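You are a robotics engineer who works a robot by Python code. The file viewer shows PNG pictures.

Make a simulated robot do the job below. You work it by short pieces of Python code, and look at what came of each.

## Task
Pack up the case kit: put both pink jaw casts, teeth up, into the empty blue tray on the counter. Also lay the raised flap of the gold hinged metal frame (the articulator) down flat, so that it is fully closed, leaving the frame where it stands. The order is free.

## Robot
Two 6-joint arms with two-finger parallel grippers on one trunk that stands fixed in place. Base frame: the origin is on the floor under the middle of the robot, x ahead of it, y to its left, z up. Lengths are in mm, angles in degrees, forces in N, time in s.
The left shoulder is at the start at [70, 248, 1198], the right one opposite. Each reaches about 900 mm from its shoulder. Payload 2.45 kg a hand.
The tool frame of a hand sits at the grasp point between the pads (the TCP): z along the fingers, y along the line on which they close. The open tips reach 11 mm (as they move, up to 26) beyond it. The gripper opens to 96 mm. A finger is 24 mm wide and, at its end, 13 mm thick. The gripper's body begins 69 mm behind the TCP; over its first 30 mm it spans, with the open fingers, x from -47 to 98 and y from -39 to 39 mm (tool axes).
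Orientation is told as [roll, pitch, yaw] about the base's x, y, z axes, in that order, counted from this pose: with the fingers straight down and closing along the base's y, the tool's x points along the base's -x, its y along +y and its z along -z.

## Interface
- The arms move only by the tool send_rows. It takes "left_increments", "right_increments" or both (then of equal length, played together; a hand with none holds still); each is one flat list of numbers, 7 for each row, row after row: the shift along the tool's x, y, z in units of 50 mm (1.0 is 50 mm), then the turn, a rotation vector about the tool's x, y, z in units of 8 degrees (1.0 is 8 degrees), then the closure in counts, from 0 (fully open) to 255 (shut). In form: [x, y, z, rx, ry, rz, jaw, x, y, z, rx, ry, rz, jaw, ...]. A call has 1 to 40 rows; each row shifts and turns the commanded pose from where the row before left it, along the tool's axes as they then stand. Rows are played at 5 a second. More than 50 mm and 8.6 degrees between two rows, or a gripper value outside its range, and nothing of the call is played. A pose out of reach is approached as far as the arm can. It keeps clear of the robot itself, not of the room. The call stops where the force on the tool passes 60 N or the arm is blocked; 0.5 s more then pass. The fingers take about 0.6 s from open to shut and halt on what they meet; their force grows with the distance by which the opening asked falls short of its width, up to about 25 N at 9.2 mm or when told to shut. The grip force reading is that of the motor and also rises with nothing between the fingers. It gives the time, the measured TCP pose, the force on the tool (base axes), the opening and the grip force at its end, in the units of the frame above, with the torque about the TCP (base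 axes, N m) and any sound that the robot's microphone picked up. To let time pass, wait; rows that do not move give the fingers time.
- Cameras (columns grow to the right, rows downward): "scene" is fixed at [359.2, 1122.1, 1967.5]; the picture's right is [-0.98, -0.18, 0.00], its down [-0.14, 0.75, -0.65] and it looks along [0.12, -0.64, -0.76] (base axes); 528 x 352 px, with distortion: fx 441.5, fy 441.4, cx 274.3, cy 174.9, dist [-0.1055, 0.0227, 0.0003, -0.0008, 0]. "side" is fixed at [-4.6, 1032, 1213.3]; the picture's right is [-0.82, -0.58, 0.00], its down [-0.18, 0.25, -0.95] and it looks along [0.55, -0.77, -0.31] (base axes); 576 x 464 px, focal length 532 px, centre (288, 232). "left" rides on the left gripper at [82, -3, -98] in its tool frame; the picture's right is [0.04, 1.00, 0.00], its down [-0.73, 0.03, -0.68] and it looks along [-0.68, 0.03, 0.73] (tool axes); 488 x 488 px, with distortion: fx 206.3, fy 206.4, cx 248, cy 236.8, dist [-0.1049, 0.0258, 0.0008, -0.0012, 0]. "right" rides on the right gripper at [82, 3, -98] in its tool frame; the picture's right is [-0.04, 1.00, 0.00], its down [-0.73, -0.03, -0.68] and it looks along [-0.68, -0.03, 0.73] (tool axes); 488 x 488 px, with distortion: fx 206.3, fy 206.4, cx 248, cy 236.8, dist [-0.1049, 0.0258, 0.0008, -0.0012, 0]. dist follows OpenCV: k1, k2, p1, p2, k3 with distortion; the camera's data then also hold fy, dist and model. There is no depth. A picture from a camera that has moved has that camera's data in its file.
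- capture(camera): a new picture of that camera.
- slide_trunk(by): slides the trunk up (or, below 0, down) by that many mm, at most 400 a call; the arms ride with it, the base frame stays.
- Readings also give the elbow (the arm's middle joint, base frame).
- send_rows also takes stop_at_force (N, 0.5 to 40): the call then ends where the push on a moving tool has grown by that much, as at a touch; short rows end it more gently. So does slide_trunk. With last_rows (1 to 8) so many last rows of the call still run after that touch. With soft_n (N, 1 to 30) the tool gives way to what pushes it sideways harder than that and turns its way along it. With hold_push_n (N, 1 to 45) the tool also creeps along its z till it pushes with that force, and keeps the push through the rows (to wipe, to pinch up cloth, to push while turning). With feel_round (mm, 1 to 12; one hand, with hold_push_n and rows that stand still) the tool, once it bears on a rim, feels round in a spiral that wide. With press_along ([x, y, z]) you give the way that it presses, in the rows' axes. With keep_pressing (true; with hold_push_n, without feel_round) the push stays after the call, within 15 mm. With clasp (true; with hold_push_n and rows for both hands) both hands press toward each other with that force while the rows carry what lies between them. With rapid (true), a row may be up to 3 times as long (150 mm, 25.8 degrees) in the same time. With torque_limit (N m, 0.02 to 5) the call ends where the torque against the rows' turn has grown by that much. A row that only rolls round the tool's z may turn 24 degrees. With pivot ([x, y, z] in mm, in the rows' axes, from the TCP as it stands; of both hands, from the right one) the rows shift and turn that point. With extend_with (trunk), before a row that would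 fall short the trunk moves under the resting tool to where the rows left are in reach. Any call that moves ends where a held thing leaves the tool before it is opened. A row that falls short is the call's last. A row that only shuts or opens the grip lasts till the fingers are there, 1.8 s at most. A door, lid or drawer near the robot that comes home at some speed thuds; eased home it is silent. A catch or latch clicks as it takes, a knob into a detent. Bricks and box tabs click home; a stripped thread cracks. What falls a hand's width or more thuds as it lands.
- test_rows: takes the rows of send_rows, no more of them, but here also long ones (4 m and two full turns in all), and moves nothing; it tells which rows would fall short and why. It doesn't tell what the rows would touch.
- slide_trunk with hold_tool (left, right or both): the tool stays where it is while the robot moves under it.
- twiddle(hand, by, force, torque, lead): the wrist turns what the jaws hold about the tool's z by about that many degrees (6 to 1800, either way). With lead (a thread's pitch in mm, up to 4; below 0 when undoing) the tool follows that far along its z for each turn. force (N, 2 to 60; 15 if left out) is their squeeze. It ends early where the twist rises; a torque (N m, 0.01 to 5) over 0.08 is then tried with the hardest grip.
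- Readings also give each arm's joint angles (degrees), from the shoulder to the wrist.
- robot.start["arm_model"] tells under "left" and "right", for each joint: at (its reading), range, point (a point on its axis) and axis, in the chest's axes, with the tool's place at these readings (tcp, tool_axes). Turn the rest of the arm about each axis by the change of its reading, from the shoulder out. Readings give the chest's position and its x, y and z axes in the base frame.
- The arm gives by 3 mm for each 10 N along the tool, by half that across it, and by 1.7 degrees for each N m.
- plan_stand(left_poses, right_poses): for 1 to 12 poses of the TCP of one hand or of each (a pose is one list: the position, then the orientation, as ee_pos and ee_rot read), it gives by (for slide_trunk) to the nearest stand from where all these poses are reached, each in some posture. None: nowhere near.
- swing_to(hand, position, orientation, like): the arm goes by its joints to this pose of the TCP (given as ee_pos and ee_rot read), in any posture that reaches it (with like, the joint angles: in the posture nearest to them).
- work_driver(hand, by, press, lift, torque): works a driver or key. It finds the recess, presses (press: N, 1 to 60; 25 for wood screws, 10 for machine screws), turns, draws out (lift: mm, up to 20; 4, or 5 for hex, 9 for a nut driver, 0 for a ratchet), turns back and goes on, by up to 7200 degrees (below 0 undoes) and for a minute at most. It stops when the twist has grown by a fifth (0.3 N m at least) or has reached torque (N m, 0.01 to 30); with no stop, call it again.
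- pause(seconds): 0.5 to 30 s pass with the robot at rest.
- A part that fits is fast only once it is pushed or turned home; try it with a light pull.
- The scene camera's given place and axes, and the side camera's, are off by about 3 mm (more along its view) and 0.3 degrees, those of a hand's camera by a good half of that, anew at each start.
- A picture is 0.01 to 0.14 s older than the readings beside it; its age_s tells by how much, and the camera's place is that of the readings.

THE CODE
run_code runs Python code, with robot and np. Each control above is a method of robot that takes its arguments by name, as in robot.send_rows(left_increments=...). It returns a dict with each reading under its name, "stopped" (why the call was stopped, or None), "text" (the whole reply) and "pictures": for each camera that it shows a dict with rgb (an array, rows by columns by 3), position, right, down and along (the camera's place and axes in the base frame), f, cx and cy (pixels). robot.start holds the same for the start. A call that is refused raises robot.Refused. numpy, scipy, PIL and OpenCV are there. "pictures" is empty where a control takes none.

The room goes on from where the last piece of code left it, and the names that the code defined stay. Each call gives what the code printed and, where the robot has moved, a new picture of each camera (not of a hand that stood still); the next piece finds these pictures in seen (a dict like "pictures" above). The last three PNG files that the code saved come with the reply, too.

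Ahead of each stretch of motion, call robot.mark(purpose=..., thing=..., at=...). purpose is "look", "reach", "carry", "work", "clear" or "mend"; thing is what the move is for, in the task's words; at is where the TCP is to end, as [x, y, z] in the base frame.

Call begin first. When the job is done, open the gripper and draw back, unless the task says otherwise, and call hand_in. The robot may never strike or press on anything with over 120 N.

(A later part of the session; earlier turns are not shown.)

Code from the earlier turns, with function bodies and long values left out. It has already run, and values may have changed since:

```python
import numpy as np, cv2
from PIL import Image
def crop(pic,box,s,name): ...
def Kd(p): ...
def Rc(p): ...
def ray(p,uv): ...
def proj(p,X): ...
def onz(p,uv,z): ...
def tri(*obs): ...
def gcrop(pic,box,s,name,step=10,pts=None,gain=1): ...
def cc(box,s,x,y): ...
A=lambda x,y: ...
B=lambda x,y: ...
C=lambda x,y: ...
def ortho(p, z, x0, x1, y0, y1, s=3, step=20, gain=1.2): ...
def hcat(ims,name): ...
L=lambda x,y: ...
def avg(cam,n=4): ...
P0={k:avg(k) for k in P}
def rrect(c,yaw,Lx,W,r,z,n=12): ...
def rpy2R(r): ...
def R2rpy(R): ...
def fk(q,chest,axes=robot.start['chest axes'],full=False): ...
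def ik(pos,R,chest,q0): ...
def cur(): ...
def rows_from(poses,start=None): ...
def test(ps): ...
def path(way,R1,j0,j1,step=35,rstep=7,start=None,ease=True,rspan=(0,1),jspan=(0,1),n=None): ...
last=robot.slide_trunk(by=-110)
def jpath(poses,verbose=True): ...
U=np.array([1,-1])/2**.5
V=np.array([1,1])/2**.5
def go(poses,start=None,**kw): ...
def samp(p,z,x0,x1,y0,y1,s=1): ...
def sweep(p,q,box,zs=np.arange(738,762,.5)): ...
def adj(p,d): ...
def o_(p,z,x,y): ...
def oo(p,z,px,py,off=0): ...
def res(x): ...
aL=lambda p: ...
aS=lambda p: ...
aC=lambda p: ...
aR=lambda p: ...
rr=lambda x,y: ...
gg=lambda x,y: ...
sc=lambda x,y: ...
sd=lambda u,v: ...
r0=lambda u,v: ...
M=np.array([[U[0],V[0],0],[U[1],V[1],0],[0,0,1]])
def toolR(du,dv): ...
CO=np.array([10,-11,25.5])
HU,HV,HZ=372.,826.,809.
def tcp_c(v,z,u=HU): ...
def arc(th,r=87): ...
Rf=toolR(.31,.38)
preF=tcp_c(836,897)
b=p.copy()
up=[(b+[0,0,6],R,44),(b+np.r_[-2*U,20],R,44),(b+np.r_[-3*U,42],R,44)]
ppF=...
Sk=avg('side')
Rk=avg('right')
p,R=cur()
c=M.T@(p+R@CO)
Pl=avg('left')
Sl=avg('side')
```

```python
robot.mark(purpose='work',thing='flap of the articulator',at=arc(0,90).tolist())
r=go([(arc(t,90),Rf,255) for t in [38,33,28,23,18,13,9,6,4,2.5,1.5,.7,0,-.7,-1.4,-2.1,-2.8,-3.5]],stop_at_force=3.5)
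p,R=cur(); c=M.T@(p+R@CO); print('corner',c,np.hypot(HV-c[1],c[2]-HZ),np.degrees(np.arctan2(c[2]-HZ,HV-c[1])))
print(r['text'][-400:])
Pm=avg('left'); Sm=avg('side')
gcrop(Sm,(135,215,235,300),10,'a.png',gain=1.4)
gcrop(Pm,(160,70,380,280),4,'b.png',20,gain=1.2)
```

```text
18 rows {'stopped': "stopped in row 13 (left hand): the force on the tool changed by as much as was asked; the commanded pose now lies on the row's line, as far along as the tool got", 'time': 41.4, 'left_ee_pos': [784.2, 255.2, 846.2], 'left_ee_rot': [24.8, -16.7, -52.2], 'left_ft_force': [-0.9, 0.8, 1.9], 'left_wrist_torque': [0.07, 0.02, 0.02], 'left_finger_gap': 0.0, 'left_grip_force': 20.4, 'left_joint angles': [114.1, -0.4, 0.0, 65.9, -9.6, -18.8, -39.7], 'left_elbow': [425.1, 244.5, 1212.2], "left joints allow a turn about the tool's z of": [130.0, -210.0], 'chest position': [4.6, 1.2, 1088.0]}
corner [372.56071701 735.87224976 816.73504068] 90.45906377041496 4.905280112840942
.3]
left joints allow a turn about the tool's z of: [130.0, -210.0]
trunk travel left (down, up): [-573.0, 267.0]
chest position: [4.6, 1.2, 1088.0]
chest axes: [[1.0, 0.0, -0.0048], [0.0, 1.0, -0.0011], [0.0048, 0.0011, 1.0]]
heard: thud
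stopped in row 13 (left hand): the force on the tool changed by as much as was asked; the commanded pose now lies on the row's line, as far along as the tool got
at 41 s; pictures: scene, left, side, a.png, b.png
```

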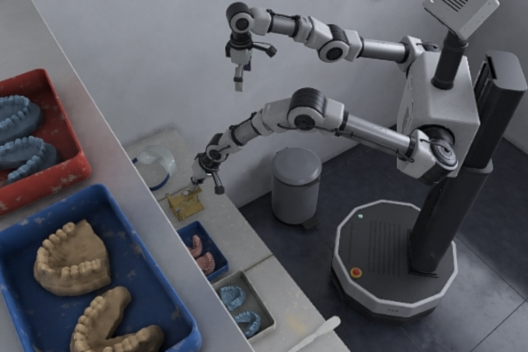

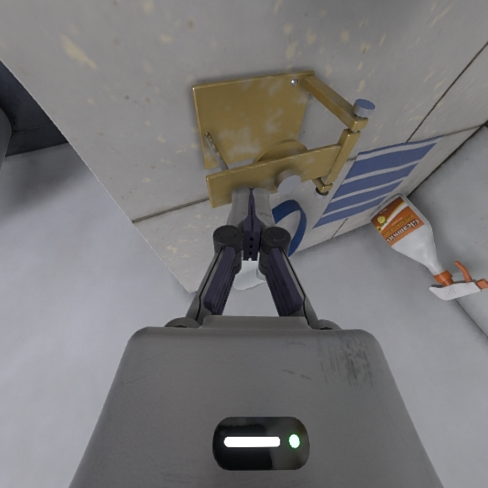

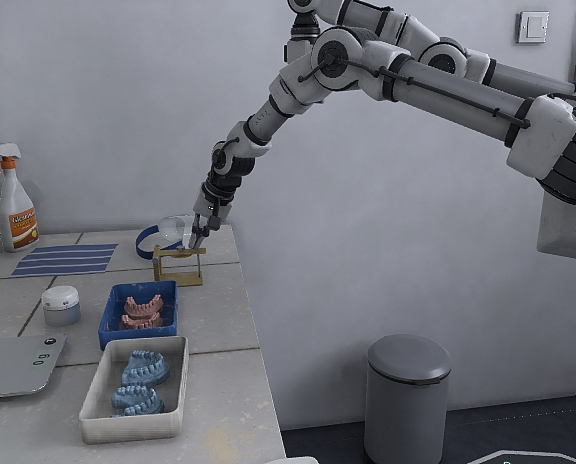

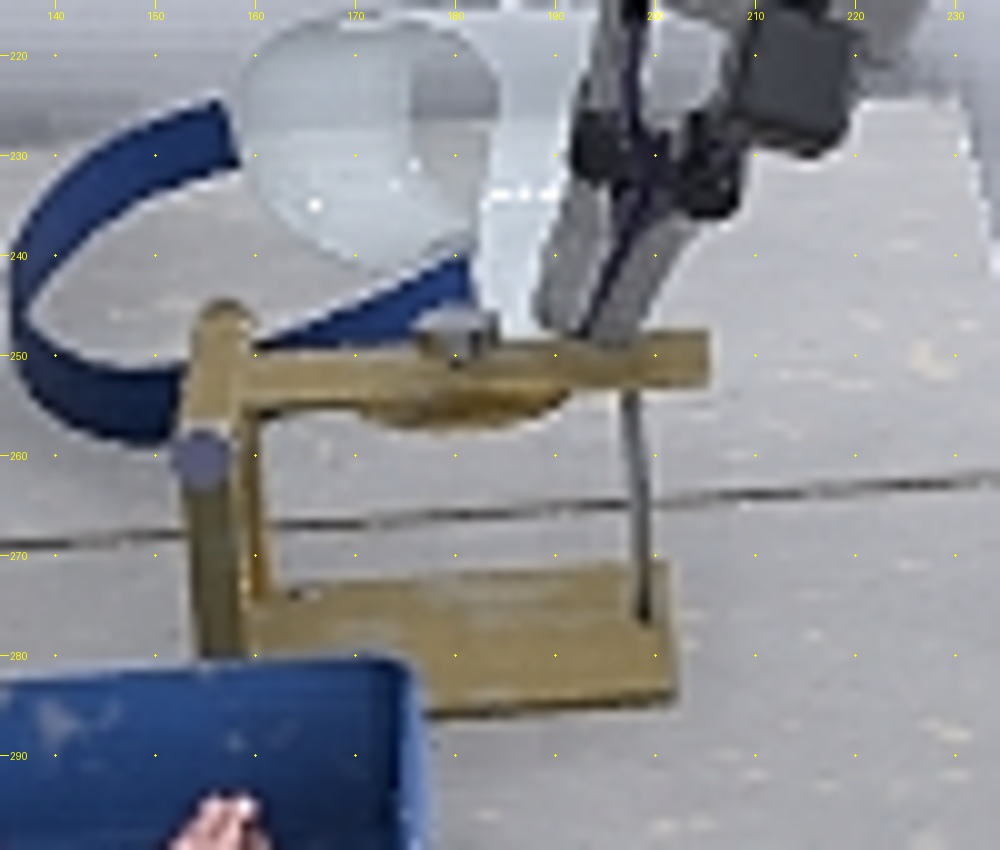

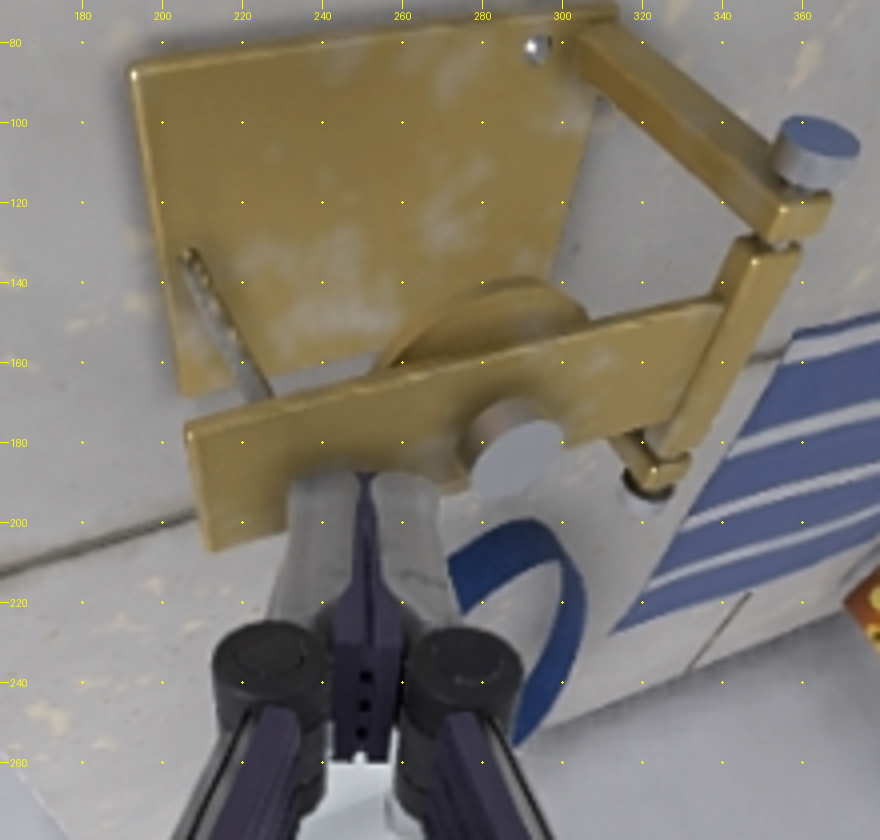

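```python
p,R=cur(); E=np.array([715,275,965.])
robot.mark(purpose='clear',thing='flap of the articulator',at=E.tolist())
pp=path([p+[-6,1,30],E],R,255,0,step=30,jspan=(.2,.8))
print(jpath(pp,False).round(0))
Re=rpy2R([8,-8,-48]); pp=path([p+[-6,1,30],E],Re,255,0,step=30,jspan=(.2,.8),rspan=(.1,1))
print(jpath(pp,False).round(0))
r=go(pp+[pp[-1]])
Pn=avg('left'); Sn=avg('side'); Rn=avg('right'); Cn=avg('scene')
gcrop(Sn,(90,215,230,355),7,'a.png',gain=1.4)
gcrop(Rn,(315,75,488,225),6,'b.png',gain=1.6)
d=np.abs(Sn['rgb'].astype(int)-P0['side']['rgb']).clip(0,85)*3
Image.fromarray(d.astype(np.uint8)[130:,:330]).resize((990,1002)).save('c.png')
```

```text
[[116.  -0.   0.  67.  -9. -20. -41.]
 [120.  -0.   0.  70.  -8. -20. -41.]
 [124.   0.   0.  74.  -8. -21. -42.]
 [128.   1.   0.  79.  -9. -20. -42.]
 [132.   2.   0.  83. -10. -20. -42.]
 [135.   2.   0.  87. -11. -19. -41.]]
[[116.  -0.   0.  67.  -8. -20. -41.]
 [118.   0.   0.  66.  -5. -27. -45.]
 [121.   1.   0.  65.  -3. -35. -47.]
 [124.   2.   0.  65.  -2. -42. -48.]
 [126.   2.   0.  66.  -1. -47. -49.]
 [128.   3.   0.  67.  -1. -50. -49.]]
7 rows {'stopped': None, 'time': 43.2, 'left_ee_pos': [716.4, 276.1, 965.3], 'left_ee_rot': [8.0, -7.8, -48.1], 'left_ft_force': [0.1, 0.6, 0.9], 'left_wrist_torque': [-0.01, 0.01, 0.01], 'left_finger_gap': 95.1, 'left_grip_force': 0.1, 'left_joint angles': [128.3, 3.1, 0.0, 67.6, -1.4, -49.4, -49.5], 'left_elbow': [385.4, 264.0, 1295.3], "left joints allow a turn about the tool's z of": [120.0, -220.0], 'chest position': [5.0, 1.3, 1088.0]}
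at 43 s; pictures: scene, left, side, a.png, b.png, c.png
```

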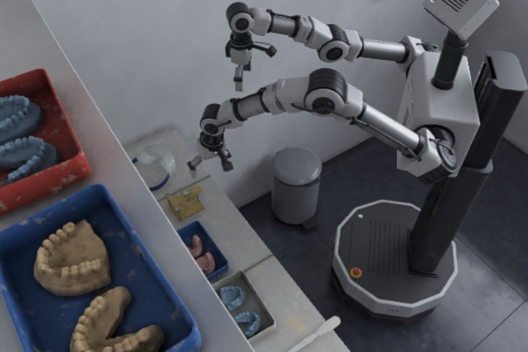

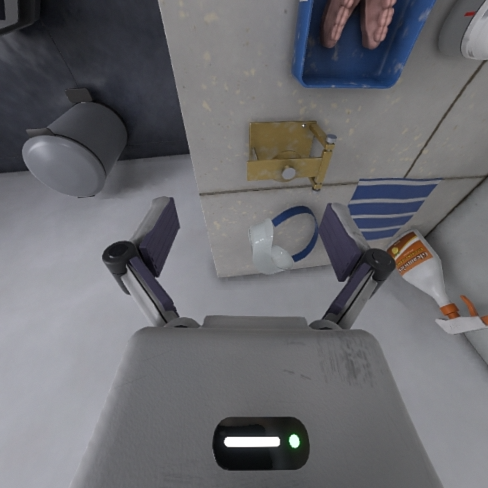

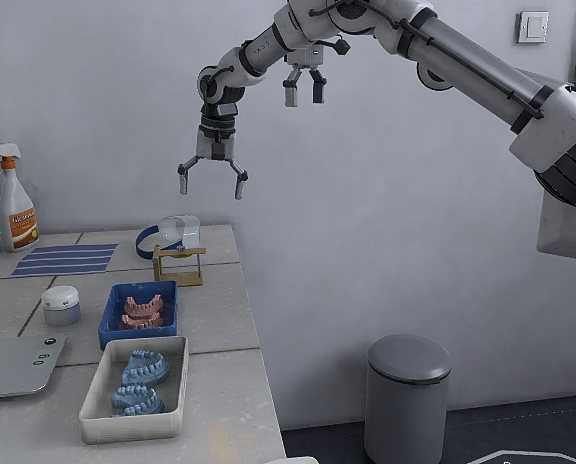

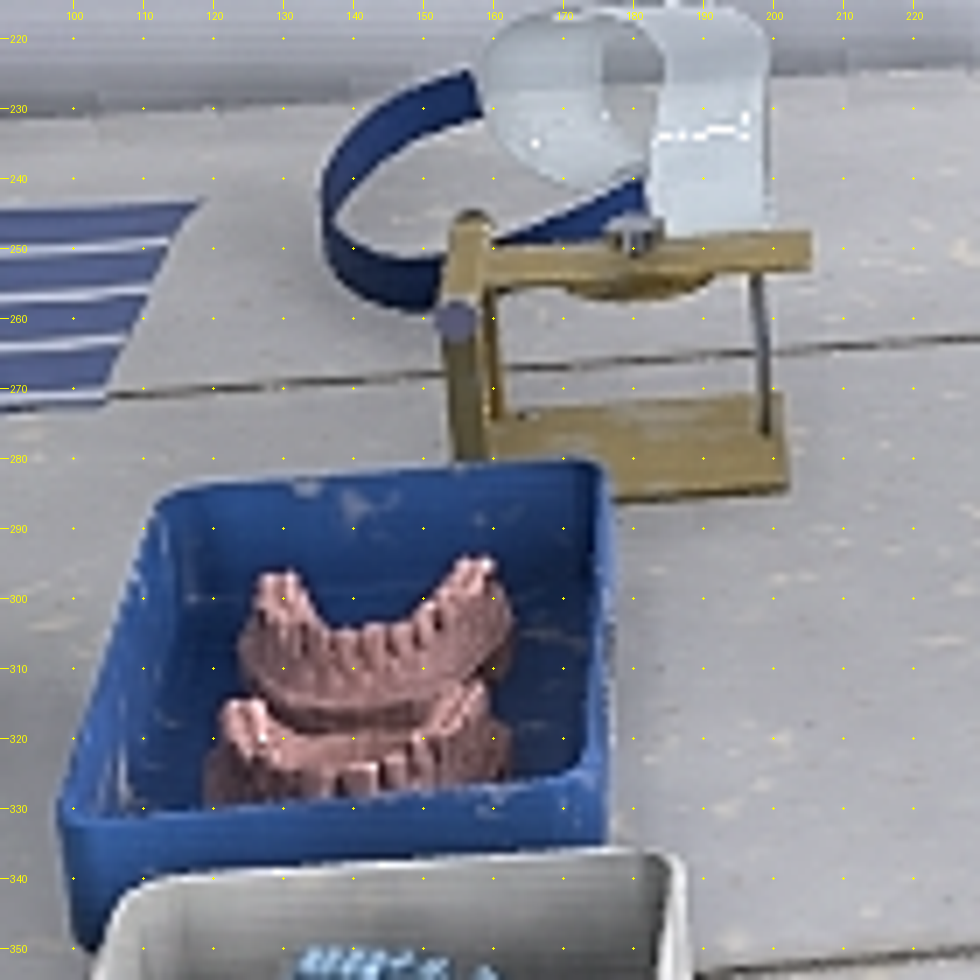

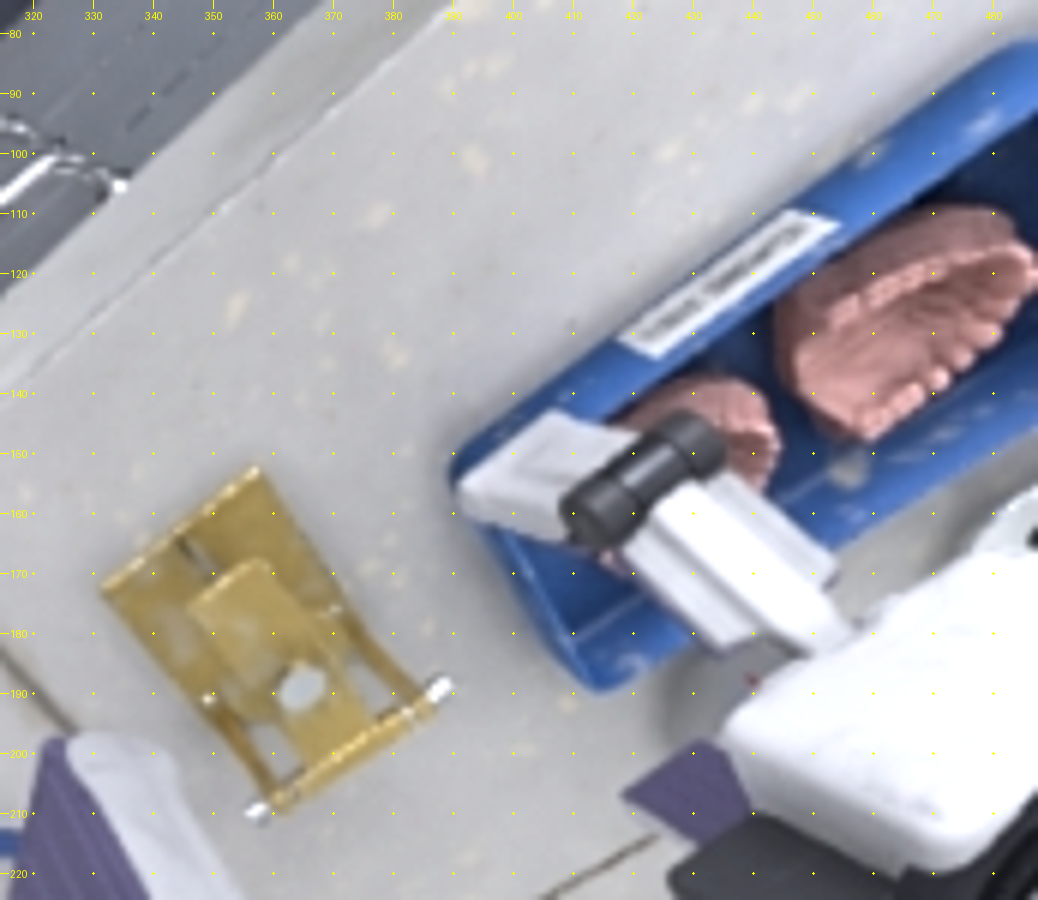

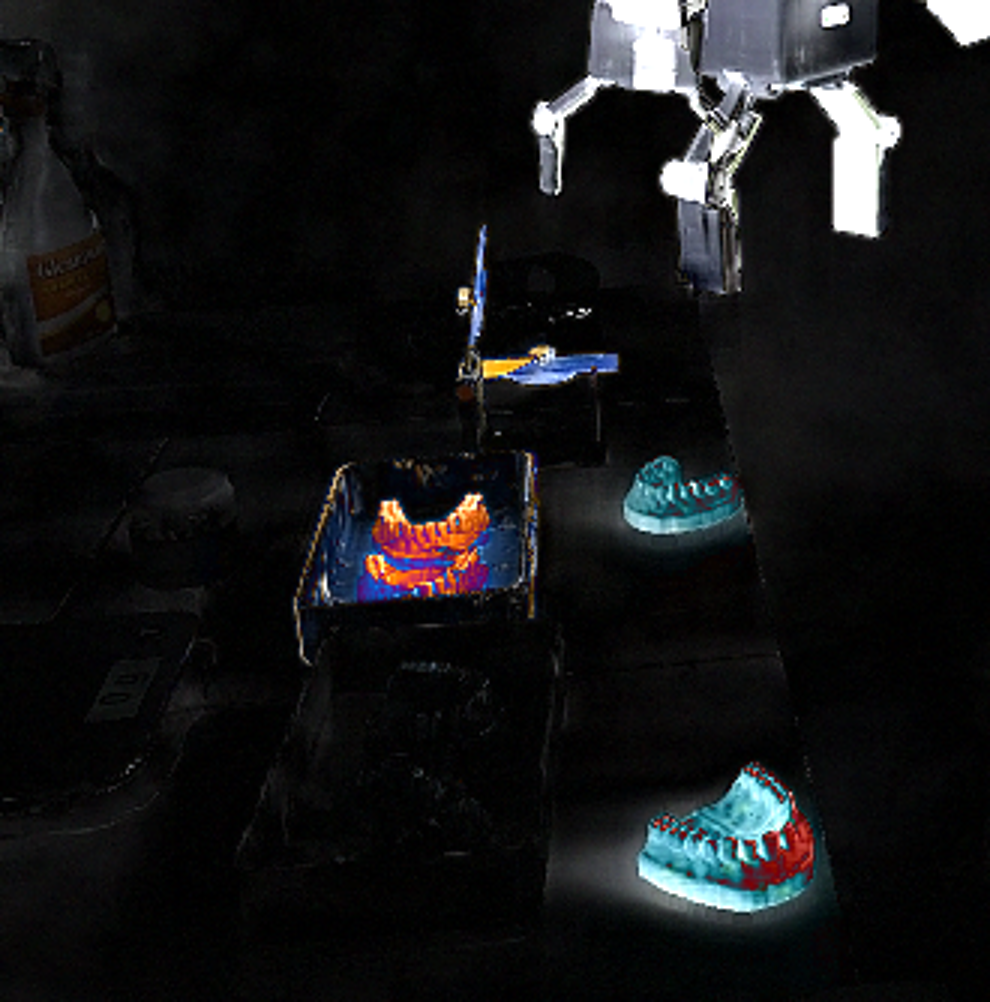

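Request:
hand_in()

```text
Handed in.
```

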